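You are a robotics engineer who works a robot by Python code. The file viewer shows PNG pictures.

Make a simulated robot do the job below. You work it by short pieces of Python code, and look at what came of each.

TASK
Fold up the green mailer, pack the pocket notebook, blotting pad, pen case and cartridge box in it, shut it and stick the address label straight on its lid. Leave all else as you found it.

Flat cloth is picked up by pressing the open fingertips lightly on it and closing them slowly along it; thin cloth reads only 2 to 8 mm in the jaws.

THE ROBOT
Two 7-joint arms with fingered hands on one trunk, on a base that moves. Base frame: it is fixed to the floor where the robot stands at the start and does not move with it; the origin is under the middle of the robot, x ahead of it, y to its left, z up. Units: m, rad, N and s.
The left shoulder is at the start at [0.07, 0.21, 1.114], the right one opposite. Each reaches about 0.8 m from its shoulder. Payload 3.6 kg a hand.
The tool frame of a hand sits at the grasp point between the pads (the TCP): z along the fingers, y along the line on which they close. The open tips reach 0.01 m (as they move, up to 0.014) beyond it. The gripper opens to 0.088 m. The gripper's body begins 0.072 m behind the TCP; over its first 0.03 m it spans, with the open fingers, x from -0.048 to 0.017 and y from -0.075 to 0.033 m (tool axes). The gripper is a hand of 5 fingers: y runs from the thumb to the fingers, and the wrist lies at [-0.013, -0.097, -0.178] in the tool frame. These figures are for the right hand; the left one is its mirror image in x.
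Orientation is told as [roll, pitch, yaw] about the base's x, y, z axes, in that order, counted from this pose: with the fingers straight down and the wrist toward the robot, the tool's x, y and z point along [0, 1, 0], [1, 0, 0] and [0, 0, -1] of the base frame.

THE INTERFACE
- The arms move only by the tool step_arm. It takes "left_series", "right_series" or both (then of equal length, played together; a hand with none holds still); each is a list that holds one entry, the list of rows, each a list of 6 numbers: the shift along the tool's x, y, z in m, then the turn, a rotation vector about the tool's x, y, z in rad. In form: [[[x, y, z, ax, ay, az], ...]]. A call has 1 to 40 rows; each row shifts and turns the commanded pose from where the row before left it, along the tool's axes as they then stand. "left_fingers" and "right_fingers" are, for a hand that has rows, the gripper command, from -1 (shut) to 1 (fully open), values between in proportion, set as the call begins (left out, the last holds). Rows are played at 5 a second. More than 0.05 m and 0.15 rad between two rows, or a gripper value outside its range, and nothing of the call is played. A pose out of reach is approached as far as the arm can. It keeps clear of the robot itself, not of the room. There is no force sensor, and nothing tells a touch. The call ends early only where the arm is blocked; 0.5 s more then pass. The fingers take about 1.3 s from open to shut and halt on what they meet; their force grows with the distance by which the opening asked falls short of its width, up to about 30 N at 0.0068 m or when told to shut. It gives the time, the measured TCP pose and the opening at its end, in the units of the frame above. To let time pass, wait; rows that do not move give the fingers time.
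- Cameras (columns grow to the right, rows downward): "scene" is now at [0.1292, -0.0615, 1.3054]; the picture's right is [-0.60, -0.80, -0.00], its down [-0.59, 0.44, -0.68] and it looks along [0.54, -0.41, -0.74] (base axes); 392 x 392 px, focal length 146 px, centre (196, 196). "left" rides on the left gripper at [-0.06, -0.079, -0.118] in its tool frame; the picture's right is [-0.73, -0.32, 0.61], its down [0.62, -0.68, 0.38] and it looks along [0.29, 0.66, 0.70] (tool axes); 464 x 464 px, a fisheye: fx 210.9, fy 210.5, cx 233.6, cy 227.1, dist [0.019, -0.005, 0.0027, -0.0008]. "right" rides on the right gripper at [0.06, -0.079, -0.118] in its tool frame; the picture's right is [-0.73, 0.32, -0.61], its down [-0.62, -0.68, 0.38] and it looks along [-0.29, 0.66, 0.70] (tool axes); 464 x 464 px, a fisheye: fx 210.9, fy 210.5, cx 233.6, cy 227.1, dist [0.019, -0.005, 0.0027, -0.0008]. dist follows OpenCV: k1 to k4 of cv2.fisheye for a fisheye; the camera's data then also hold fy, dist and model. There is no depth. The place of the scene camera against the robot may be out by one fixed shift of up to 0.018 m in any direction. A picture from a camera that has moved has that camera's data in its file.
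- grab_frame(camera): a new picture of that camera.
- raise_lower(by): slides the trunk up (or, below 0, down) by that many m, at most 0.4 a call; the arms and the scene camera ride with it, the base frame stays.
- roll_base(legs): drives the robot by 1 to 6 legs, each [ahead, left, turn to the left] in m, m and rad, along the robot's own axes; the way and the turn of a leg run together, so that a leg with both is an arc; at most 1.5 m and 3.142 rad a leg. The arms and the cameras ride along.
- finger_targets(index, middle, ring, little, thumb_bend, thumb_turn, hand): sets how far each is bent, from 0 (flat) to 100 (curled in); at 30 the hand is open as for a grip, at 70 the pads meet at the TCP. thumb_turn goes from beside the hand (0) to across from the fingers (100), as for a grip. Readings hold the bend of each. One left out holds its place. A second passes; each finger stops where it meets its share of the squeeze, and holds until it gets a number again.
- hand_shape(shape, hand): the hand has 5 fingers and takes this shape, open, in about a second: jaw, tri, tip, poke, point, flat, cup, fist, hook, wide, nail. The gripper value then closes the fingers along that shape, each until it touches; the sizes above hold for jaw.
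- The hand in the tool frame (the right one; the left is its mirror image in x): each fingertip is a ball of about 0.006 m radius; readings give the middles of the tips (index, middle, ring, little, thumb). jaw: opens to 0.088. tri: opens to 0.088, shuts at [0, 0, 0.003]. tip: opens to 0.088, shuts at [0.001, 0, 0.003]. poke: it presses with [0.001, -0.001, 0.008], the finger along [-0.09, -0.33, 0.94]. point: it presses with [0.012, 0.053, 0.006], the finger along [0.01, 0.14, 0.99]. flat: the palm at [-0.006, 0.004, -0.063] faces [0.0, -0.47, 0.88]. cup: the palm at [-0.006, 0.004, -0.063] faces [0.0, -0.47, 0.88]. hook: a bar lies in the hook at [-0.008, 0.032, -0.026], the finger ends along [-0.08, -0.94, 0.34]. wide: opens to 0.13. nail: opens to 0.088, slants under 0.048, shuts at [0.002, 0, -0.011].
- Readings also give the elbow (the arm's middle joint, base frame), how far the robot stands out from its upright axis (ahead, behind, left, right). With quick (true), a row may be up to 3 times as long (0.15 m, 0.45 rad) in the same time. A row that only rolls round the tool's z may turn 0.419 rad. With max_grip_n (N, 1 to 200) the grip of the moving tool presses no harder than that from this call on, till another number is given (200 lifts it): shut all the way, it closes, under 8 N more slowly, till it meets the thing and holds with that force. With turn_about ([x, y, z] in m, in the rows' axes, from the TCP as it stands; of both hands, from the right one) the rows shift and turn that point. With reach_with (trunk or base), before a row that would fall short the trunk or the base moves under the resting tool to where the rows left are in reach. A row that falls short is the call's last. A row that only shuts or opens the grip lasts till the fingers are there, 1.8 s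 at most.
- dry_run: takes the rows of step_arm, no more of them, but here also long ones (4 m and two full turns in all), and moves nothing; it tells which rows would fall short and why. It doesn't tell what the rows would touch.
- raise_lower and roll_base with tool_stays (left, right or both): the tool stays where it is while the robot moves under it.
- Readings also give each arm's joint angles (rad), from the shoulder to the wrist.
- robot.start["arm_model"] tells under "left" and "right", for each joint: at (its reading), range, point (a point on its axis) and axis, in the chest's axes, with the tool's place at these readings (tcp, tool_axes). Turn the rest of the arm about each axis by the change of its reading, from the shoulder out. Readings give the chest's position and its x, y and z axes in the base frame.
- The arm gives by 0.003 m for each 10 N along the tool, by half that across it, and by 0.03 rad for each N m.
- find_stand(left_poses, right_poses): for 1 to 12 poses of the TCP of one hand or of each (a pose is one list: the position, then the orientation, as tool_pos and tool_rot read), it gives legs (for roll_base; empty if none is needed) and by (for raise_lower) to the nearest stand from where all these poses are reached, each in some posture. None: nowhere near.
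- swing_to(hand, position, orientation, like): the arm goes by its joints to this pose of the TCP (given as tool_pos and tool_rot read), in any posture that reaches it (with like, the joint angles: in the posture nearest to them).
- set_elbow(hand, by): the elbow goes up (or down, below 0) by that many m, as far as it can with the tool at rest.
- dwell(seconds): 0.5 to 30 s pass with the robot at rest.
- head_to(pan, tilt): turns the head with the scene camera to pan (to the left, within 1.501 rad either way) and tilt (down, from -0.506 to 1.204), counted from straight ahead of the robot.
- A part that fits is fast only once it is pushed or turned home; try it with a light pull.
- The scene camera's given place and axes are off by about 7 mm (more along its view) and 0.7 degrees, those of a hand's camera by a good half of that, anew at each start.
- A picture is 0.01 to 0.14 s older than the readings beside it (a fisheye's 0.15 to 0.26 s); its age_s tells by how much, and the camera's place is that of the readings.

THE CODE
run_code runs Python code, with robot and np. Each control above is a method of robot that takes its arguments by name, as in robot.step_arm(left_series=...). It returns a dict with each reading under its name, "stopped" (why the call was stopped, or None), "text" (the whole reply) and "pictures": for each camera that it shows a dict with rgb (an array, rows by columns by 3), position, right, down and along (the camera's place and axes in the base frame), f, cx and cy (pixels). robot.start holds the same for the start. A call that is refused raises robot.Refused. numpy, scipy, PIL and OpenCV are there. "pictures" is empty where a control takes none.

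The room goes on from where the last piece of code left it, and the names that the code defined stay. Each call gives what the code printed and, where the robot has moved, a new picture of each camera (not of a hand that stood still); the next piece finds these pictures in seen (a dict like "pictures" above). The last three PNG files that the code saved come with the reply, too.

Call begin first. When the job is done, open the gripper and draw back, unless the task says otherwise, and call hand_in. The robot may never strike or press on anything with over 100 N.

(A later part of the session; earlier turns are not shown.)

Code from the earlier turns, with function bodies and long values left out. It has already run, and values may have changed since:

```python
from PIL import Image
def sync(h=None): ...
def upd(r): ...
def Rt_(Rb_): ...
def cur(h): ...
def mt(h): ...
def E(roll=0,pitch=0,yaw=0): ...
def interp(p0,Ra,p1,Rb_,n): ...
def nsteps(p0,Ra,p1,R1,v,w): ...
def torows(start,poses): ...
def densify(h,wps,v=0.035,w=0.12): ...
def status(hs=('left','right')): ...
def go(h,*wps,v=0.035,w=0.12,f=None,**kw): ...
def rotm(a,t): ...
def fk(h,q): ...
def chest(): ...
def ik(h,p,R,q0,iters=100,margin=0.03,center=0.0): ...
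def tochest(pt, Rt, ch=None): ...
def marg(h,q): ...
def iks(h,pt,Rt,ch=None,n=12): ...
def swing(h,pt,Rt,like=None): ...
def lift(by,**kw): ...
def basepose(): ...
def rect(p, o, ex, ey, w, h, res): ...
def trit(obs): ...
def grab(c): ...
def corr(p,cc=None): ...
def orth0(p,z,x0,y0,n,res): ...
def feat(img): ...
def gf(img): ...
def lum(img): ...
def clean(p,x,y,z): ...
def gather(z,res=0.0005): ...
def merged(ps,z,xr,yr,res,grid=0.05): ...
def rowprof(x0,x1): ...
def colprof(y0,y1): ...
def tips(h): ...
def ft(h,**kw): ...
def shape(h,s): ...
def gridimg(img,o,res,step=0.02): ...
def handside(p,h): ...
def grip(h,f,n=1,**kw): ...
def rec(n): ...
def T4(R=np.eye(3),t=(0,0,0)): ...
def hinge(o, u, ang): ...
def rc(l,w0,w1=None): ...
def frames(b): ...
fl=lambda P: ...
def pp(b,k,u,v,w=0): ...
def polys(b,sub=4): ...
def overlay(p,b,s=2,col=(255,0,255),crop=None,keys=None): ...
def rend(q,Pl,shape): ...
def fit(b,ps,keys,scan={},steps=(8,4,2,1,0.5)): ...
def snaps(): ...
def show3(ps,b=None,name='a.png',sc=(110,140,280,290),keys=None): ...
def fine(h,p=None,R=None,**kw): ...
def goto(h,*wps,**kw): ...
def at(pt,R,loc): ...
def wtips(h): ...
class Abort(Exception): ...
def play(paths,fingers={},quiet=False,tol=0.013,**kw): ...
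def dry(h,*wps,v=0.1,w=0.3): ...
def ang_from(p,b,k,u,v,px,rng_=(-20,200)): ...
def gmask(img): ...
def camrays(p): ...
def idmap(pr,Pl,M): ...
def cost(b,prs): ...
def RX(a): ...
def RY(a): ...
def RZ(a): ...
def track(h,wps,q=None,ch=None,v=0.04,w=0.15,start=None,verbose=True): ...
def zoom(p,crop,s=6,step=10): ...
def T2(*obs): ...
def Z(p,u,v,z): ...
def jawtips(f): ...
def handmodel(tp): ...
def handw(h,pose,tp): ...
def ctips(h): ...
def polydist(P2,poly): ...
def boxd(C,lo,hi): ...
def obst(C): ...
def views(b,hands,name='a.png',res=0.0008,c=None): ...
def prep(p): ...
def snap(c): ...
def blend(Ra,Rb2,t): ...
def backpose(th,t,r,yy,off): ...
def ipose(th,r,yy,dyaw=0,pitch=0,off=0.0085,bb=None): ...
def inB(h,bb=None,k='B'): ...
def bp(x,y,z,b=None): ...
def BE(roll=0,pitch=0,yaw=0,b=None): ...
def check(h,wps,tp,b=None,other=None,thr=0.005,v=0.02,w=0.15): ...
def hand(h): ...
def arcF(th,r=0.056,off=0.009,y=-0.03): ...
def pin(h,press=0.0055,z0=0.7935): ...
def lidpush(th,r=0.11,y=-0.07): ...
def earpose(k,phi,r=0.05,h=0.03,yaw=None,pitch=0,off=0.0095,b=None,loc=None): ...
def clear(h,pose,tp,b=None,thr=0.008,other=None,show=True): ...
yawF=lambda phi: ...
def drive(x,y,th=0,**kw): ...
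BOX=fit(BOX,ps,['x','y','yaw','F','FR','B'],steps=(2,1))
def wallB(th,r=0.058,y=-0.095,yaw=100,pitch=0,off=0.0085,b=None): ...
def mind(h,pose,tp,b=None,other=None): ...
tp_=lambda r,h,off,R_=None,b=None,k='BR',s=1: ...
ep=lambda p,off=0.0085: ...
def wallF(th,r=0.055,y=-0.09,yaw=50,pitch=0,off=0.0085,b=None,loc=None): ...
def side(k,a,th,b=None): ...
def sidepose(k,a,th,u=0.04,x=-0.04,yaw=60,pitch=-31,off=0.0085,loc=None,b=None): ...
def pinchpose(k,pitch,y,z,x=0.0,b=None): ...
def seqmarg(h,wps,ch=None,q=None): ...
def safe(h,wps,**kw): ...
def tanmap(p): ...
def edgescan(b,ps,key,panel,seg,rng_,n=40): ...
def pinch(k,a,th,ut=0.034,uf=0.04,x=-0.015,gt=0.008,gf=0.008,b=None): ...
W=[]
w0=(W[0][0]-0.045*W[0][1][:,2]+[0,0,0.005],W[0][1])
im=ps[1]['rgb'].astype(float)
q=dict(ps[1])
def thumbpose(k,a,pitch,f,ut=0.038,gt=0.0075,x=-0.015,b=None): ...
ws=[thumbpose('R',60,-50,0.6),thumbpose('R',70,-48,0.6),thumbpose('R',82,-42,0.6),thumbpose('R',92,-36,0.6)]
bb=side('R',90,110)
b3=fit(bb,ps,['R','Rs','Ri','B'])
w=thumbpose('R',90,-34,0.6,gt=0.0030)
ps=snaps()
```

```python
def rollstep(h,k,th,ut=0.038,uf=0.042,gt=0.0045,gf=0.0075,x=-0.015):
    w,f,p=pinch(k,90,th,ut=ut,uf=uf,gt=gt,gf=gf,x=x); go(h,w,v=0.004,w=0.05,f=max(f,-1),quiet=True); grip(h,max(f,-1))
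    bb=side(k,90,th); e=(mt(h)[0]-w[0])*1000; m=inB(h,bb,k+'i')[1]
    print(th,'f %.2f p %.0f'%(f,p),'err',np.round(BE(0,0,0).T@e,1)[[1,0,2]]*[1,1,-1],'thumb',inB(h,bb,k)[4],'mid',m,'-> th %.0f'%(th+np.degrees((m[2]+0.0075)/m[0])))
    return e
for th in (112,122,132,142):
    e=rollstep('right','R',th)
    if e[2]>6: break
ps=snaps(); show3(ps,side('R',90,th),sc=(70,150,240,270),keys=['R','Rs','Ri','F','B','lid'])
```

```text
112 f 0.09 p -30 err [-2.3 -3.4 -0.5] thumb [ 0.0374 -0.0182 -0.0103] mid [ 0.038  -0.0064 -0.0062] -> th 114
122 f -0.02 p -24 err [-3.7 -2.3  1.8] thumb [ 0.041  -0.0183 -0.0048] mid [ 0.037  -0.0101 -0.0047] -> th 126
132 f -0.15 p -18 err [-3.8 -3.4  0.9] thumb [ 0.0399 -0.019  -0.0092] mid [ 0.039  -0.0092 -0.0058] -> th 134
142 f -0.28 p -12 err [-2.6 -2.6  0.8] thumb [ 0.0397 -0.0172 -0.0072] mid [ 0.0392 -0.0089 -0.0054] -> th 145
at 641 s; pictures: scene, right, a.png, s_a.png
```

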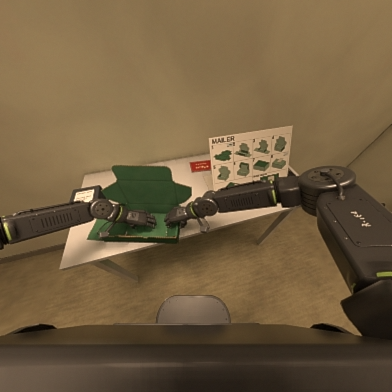

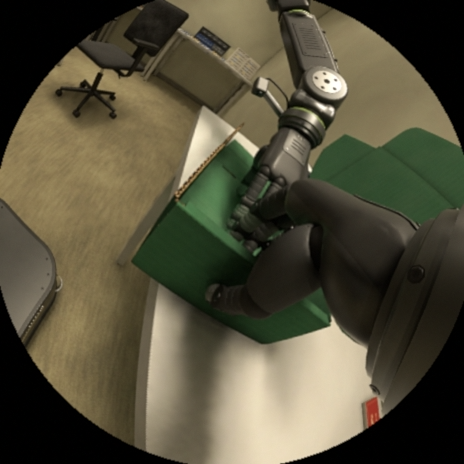

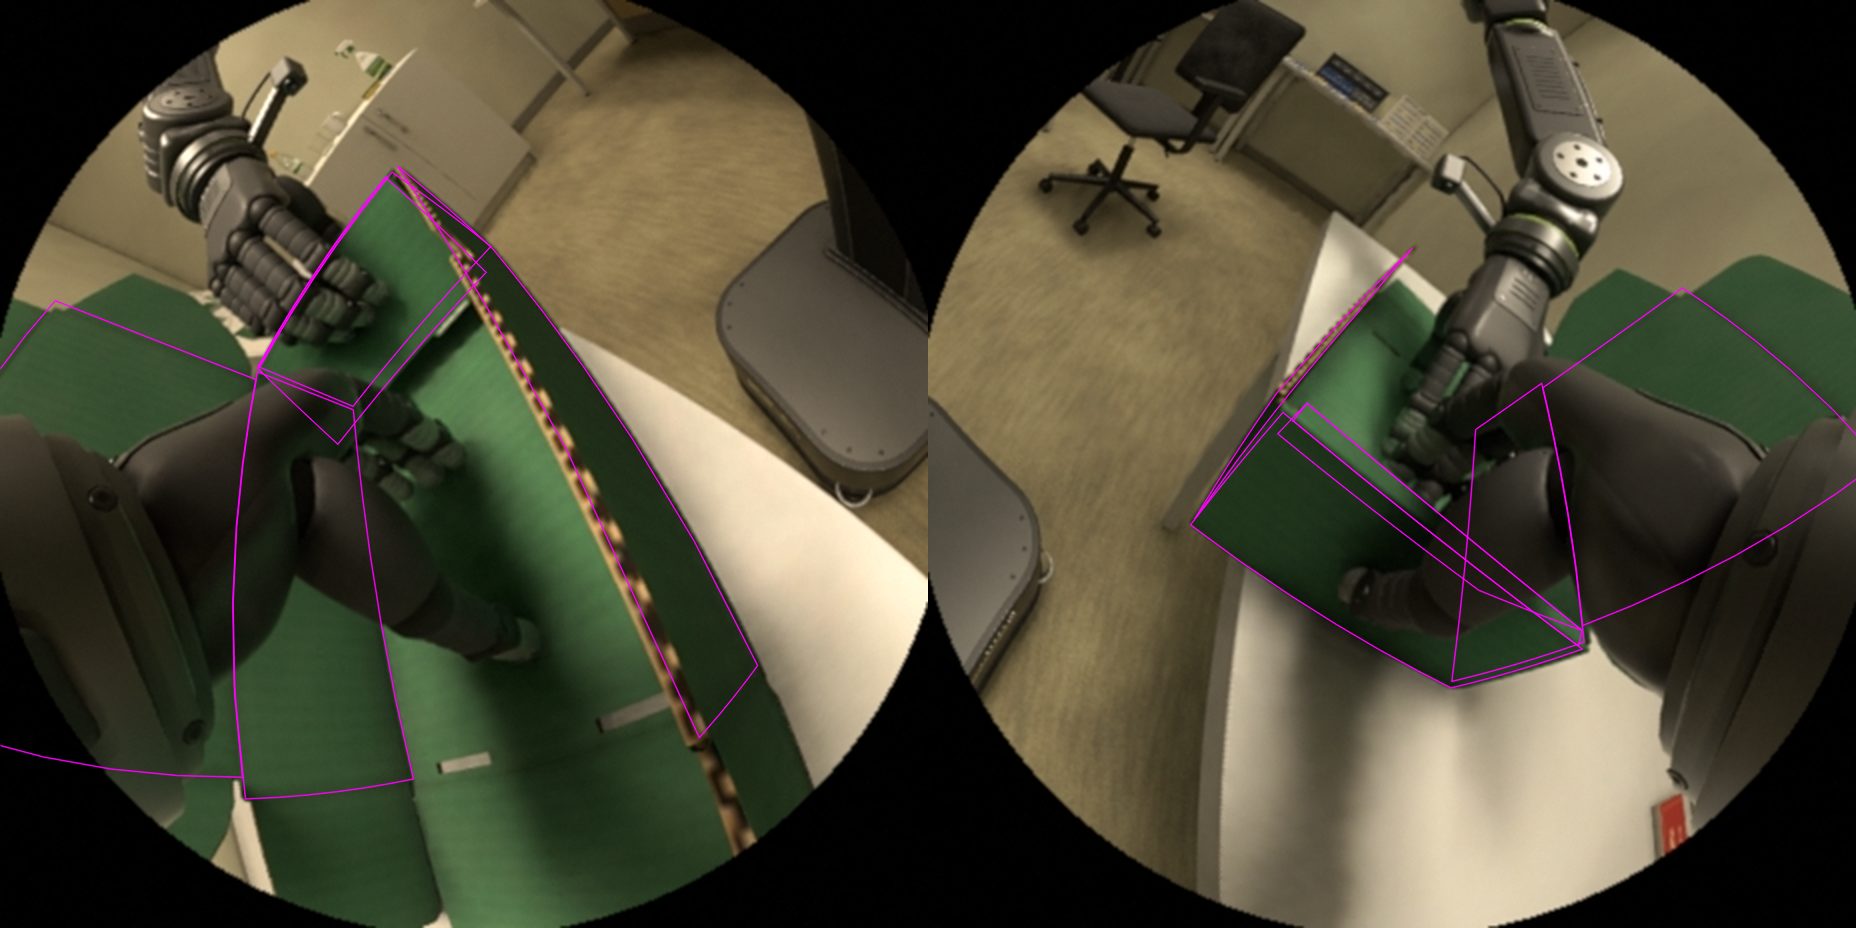

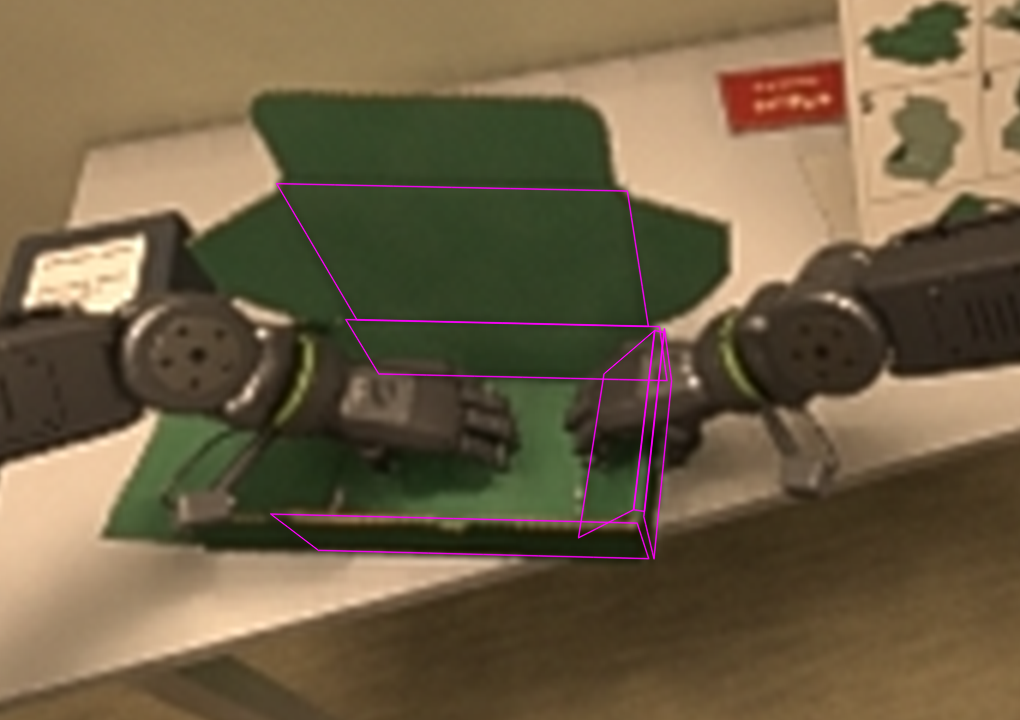

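```python
for th in (152,162,171,180):
    e=rollstep('right','R',th,gt=0.0055)
    if e[2]>6: break
status(['right'])
ps=snaps(); show3(ps,side('R',90,th),sc=(70,150,240,270),keys=['R','Rs','Ri','F','B','lid'])
q=dict(ps[1]); q['rgb']=np.clip(ps[1]['rgb']*1.8,0,255).astype(np.uint8)
Image.fromarray(np.hstack([zoom(q,(120,80,250,210),7),overlay(q,side('R',90,180),7,crop=(120,80,250,210),keys=['Ri'])])).save('z.png')
```

```text
152 f -0.39 p -5 err [-3.8 -2.9  0.6] thumb [ 0.0401 -0.0186 -0.008 ] mid [ 0.0409 -0.01   -0.0043] -> th 156
162 f -0.53 p 3 err [-3.1 -2.8  1.1] thumb [ 0.0398 -0.0179 -0.0075] mid [ 0.0401 -0.0096 -0.0059] -> th 164
171 f -0.66 p 10 err [-3.9  0.2  3.4] thumb [ 0.0423 -0.019  -0.0045] mid [ 0.0394 -0.0104 -0.0118] -> th 165
180 f -0.79 p 19 err [-2.8  3.6  6.3] thumb [ 0.046  -0.0181 -0.0052] mid [ 0.0367 -0.0082 -0.0183] -> th 163
right t-pos [ 0.0391 -0.4599  0.8256] rpy [-0.3 17.4 74.2] err mm [-1.7  4.2  6.3] rot err [ 1.8 -0.8  0.1] w 0.0206 q [1.466, 0.15, -2.023, 1.578, 1.478, -0.763, -0.086] elb [-0.08 -0.74  1.16]
at 649 s; pictures: scene, right, a.png, s_a.png, z.png
```

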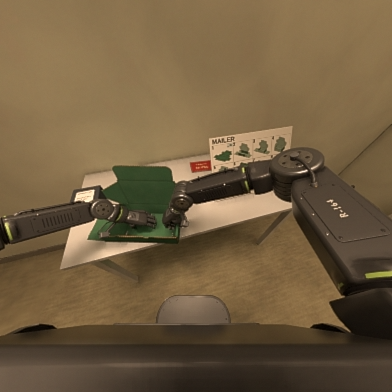

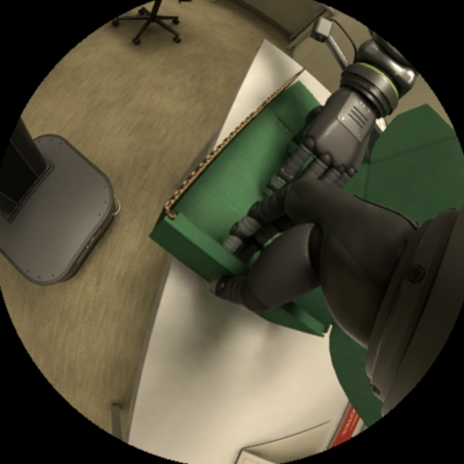

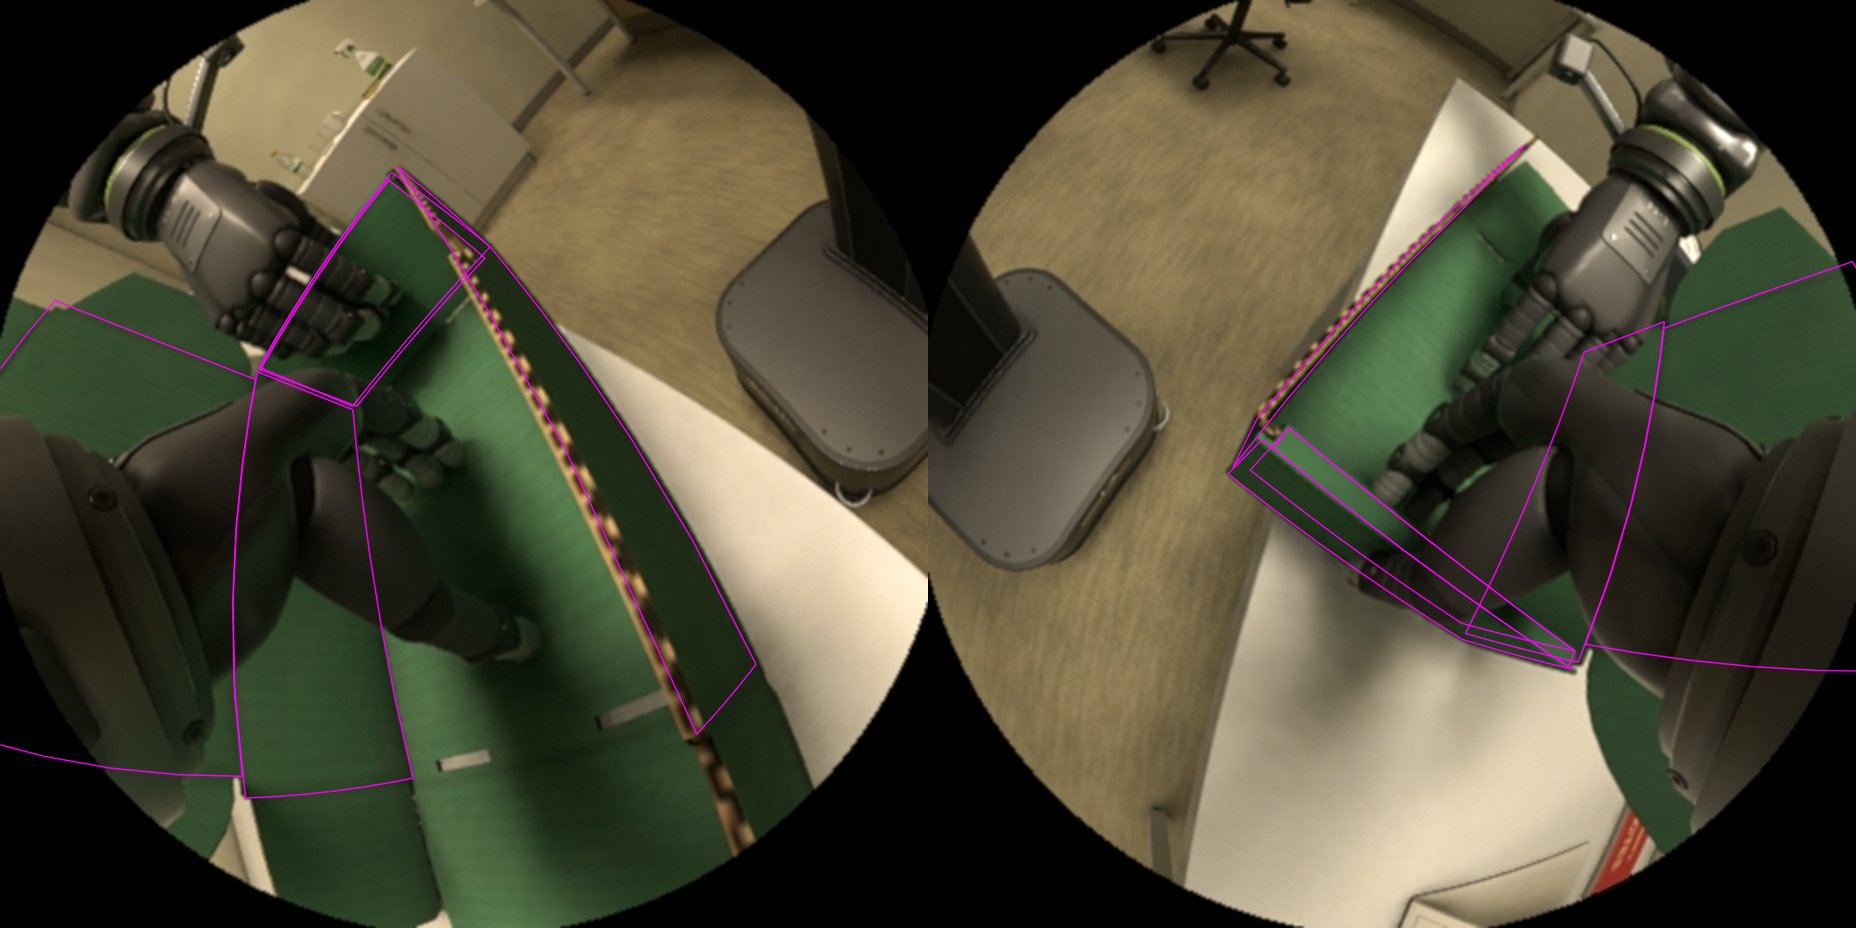

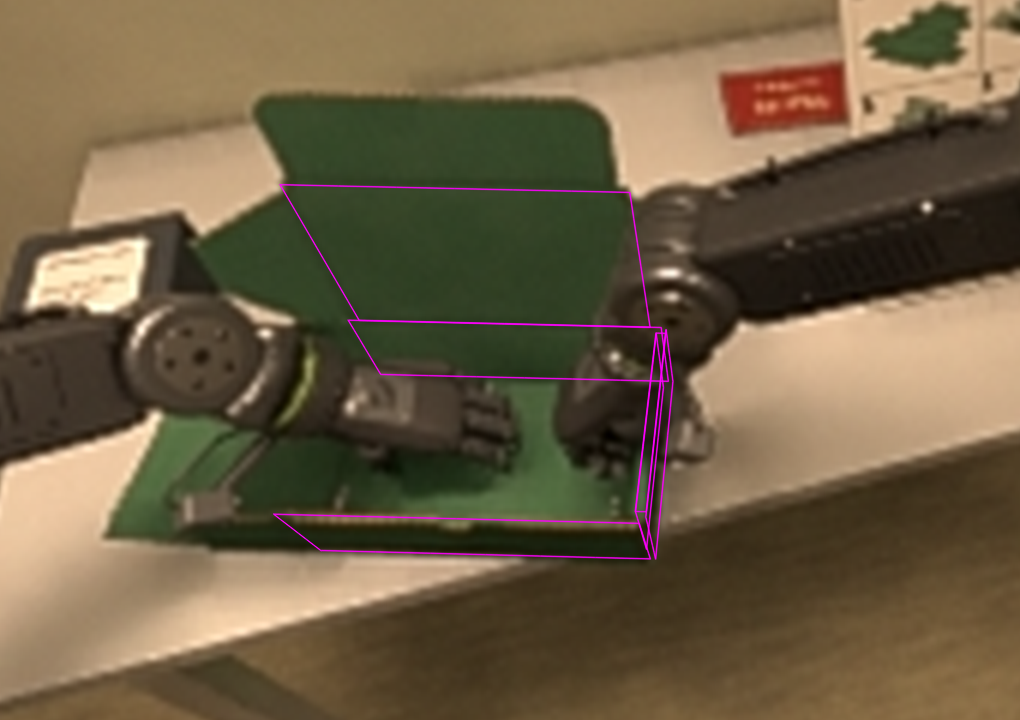

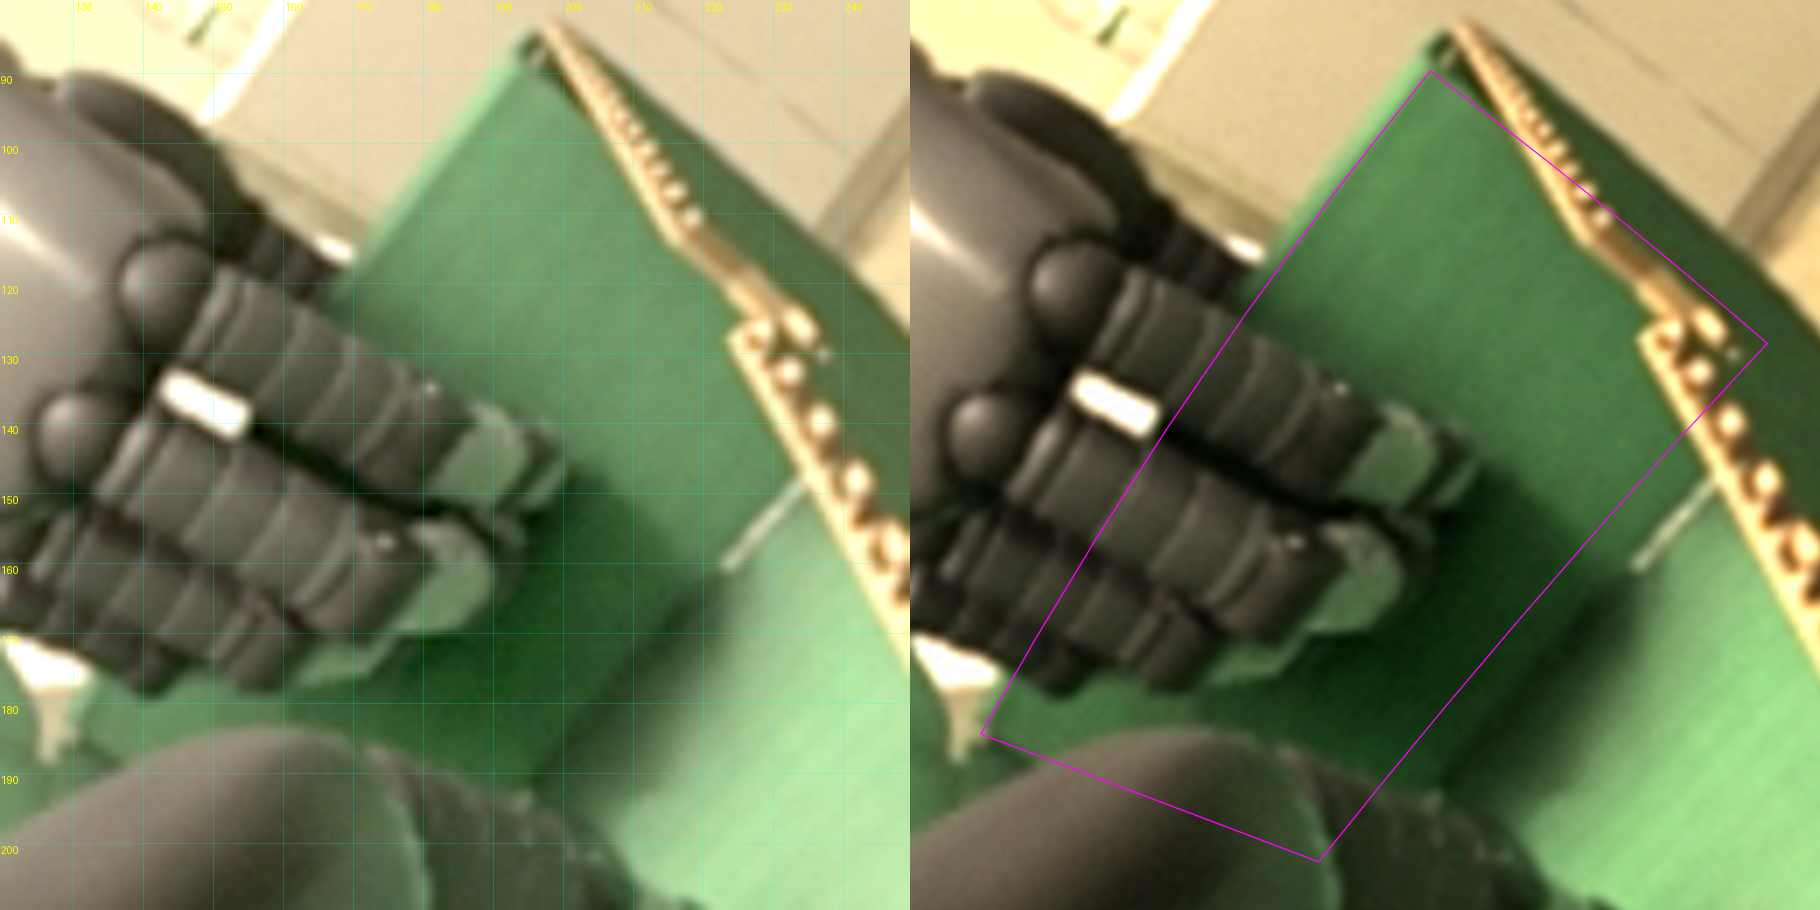

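```python
w,f,p=pinch('R',90,168,ut=0.0405,uf=0.038,gt=0.006,gf=0.0075); print(f,p)
go('right',w,v=0.003,w=0.06)
grip('right',-1,n=6,max_grip_n=200); status(['right'])
bb=side('R',90,180); print('thumb',inB('right',bb,'R')[4],'tips',inB('right',bb,'Ri')[:4])
ps=snaps(); show3(ps,bb,sc=(70,150,240,270),keys=['R','Rs','Ri','F','B','lid'])
q=dict(ps[1]); q['rgb']=np.clip(ps[1]['rgb']*1.8,0,255).astype(np.uint8)
Image.fromarray(np.hstack([zoom(q,(120,80,250,210),7),overlay(q,side('R',90,180),7,crop=(120,80,250,210),keys=['Ri'])])).save('z.png')
```

```text
-0.629578533612488 4.821559388230948
right t-pos [ 0.038  -0.4618  0.8249] rpy [-0.1  4.7 74.3] err mm [-3.5 -0.5  0.6] rot err [ 0.1 -0.1  0.1] w 0.0187 q [1.396, 0.3, -1.979, 1.66, 1.44, -0.576, -0.168] elb [-0.1  -0.78  1.14]
right t-pos [ 0.0373 -0.4644  0.8246] rpy [-0.1  4.8 74.3] err mm [-4.3 -3.   0.3] rot err [ 0.  -0.1  0.1] w 0.0092 q [1.396, 0.304, -1.979, 1.662, 1.442, -0.576, -0.173] elb [-0.1  -0.78  1.14]
thumb [ 0.0429 -0.0185 -0.0014] tips [[ 0.0333 -0.0248 -0.007 ]
 [ 0.0346 -0.0099 -0.0076]
 [ 0.0301  0.0054 -0.0074]
 [ 0.0219  0.018  -0.0076]]
at 652 s; pictures: scene, right, a.png, s_a.png, z.png
```

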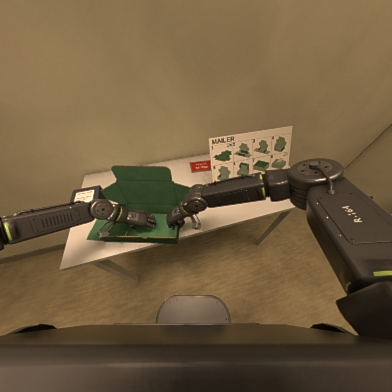

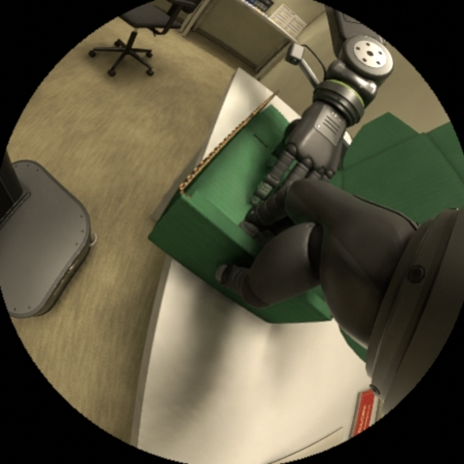

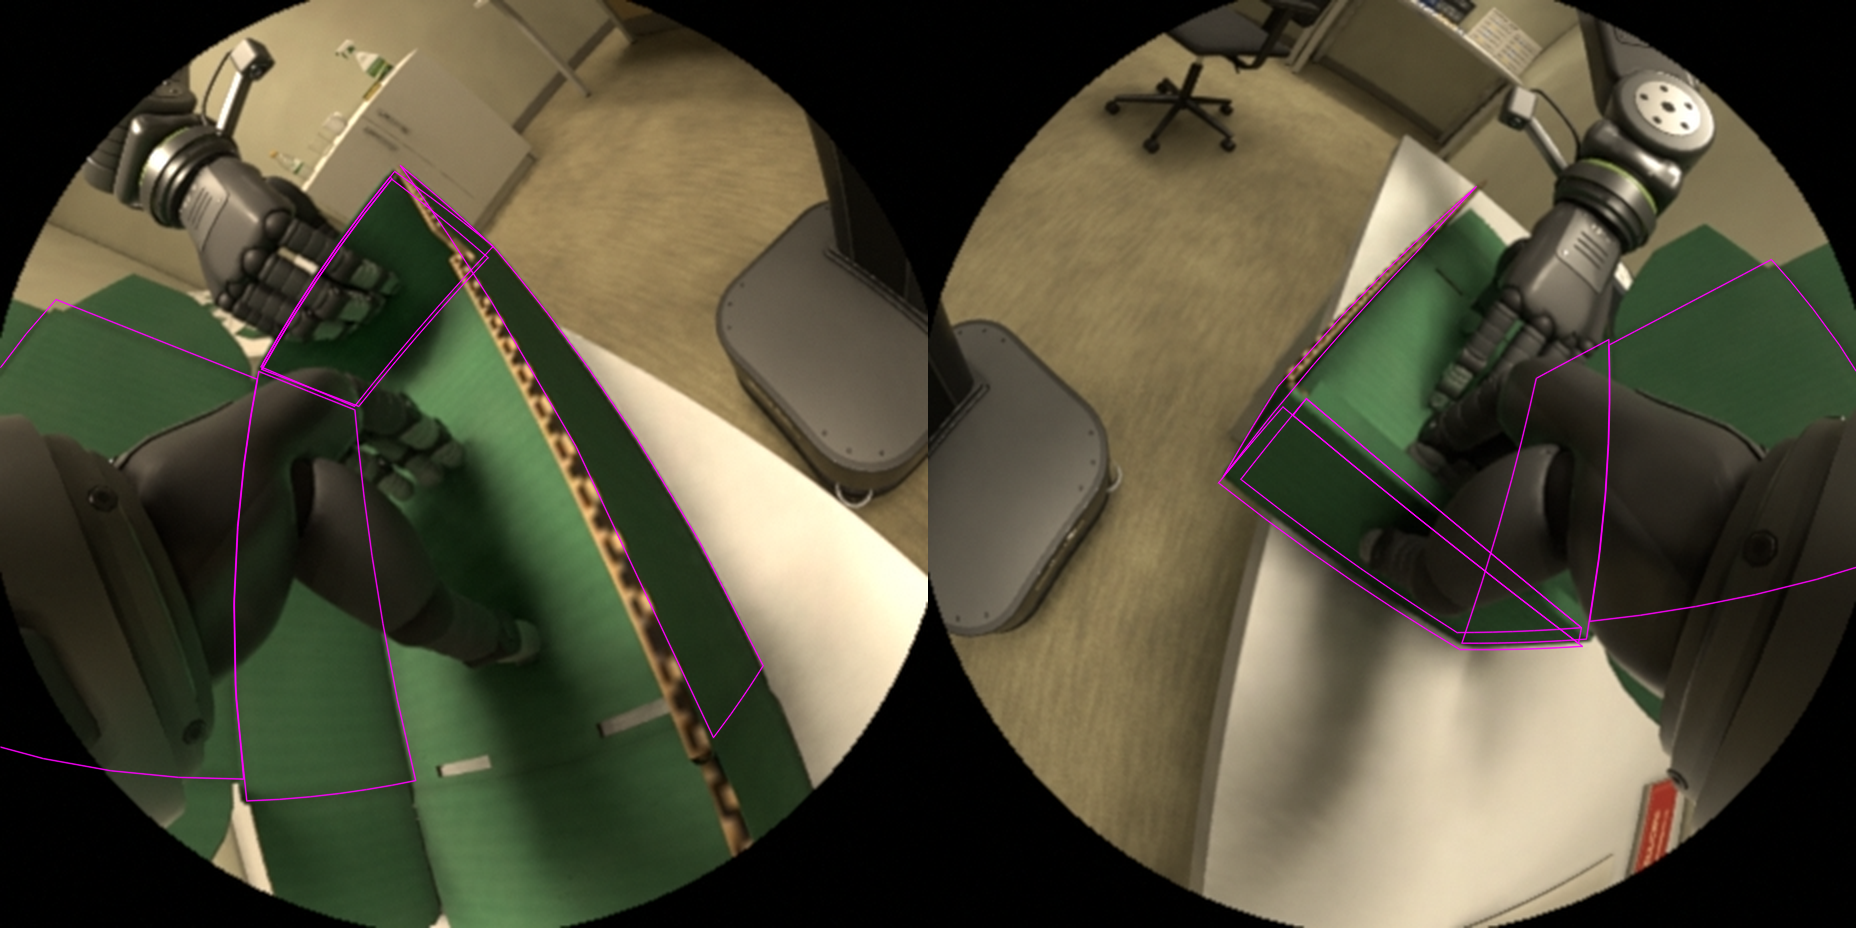

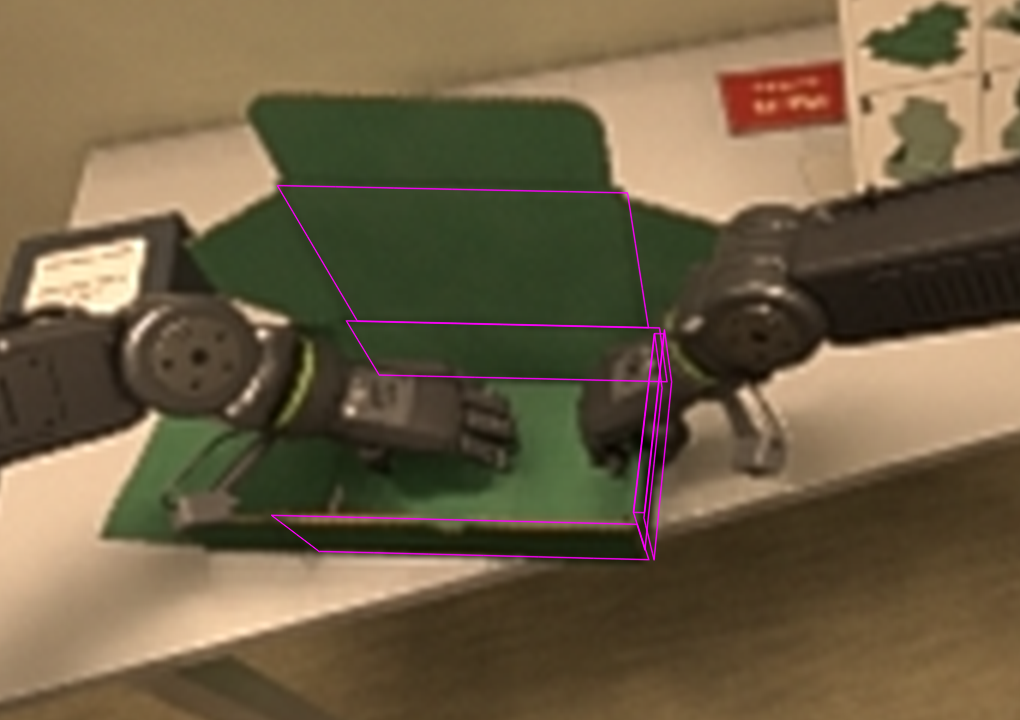

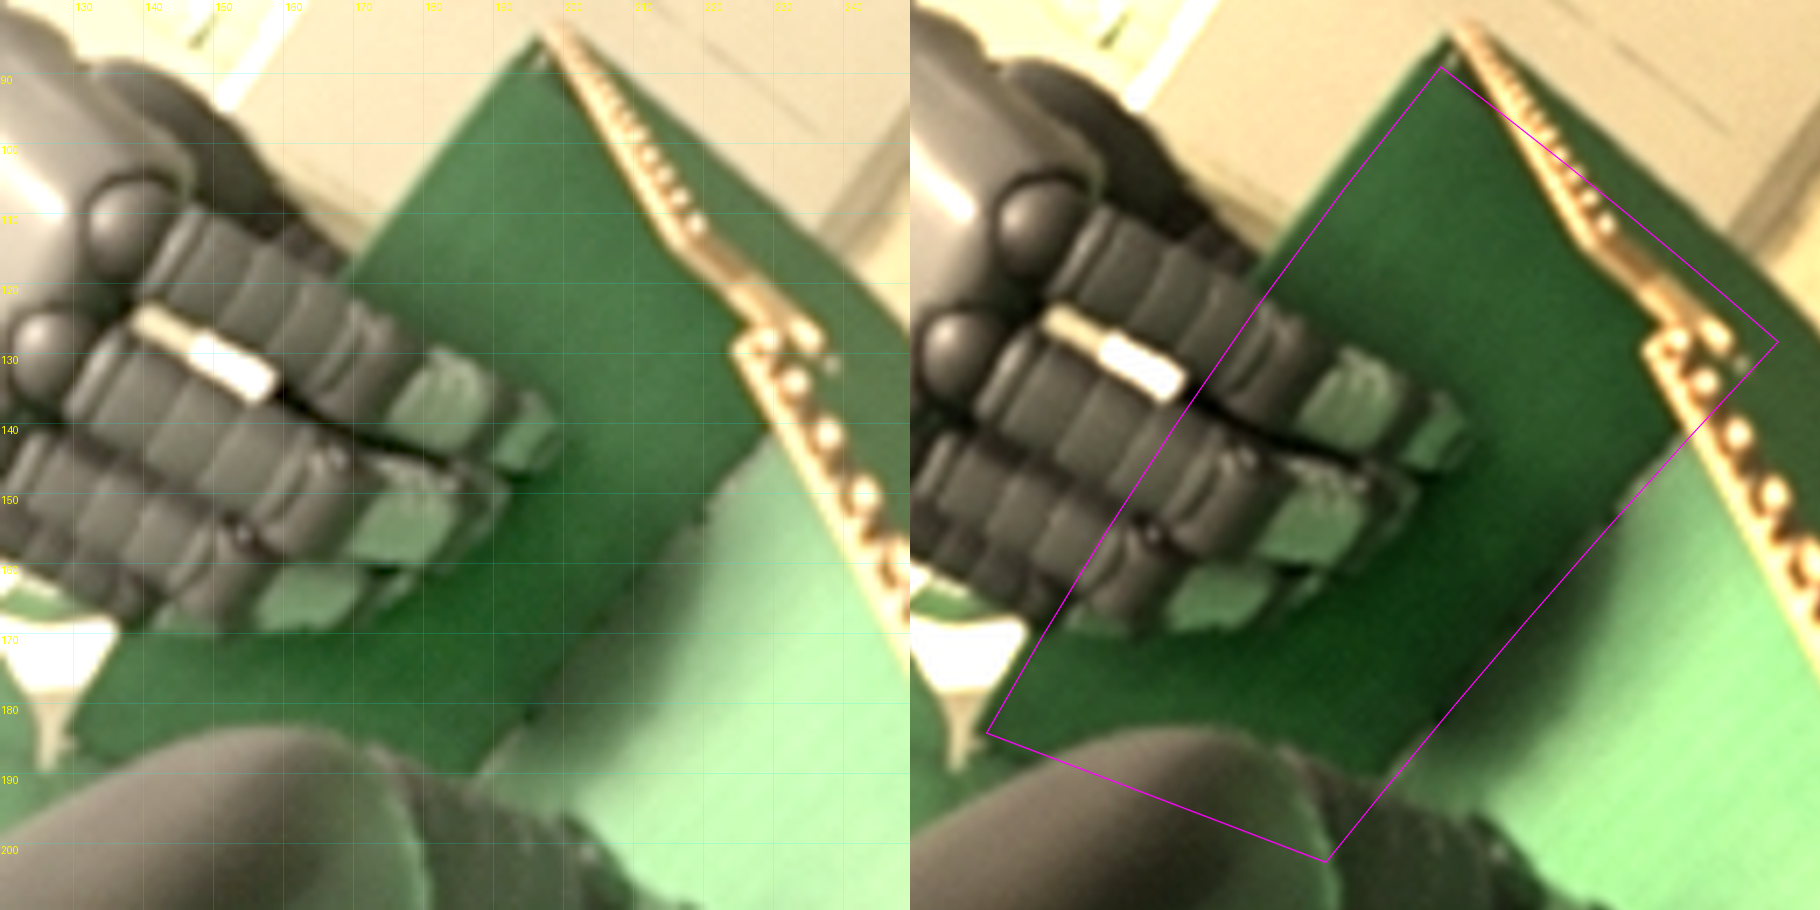

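```python
sync('right'); upd(robot.dwell(seconds=2))
grip('right',-0.2,n=3)
p,R=cur('right'); go('right',(p+[0,0,0.07],BE(0,0,90)),v=0.015,quiet=True)
go('right',(bp(-0.03,-0.17,0.15),BE(0,0,85)),v=0.02)
upd(robot.dwell(seconds=2))
BOX.update(R=90,Rs=90,Ri=90,BR=90,FR=90)
ps=snaps(); b3=fit(BOX,ps,['x','y','yaw','B','lid']); show3(ps,b3,sc=(70,150,240,270)); print(edgescan(b3,ps,'F','F',[(0.0735,-0.11),(0.0735,0.11)],np.arange(76,100,0.5)))
q=dict(ps[1]); q['rgb']=np.clip(ps[1]['rgb']*1.8,0,255).astype(np.uint8)
Image.fromarray(np.hstack([zoom(q,(120,80,250,210),7),zoom(ps[2],(130,160,260,290),7)])).save('z.png')
```

```text
right t-pos [ 0.0112 -0.5127  0.9327] rpy [ 0.  -0.3 69. ] err mm [0.  1.  0.7] rot err [ 0.3 -0.1 -0.2] w 0.0357 q [1.59, 0.602, -1.911, 2.026, 1.449, -0.62, -0.021] elb [-0.14 -0.86  1.2 ]
fit {'x': 0.0881, 'y': -0.3583, 'yaw': -15.5, 'B': 88.5, 'lid': 1.5} cost 21530
[(82.5, 0.021, -0.074), (86.5, 0.218, -0.122), (85.0, 0.098, -0.037)]
at 661 s; pictures: scene, right, left, a.png, s_a.png, z.png
```

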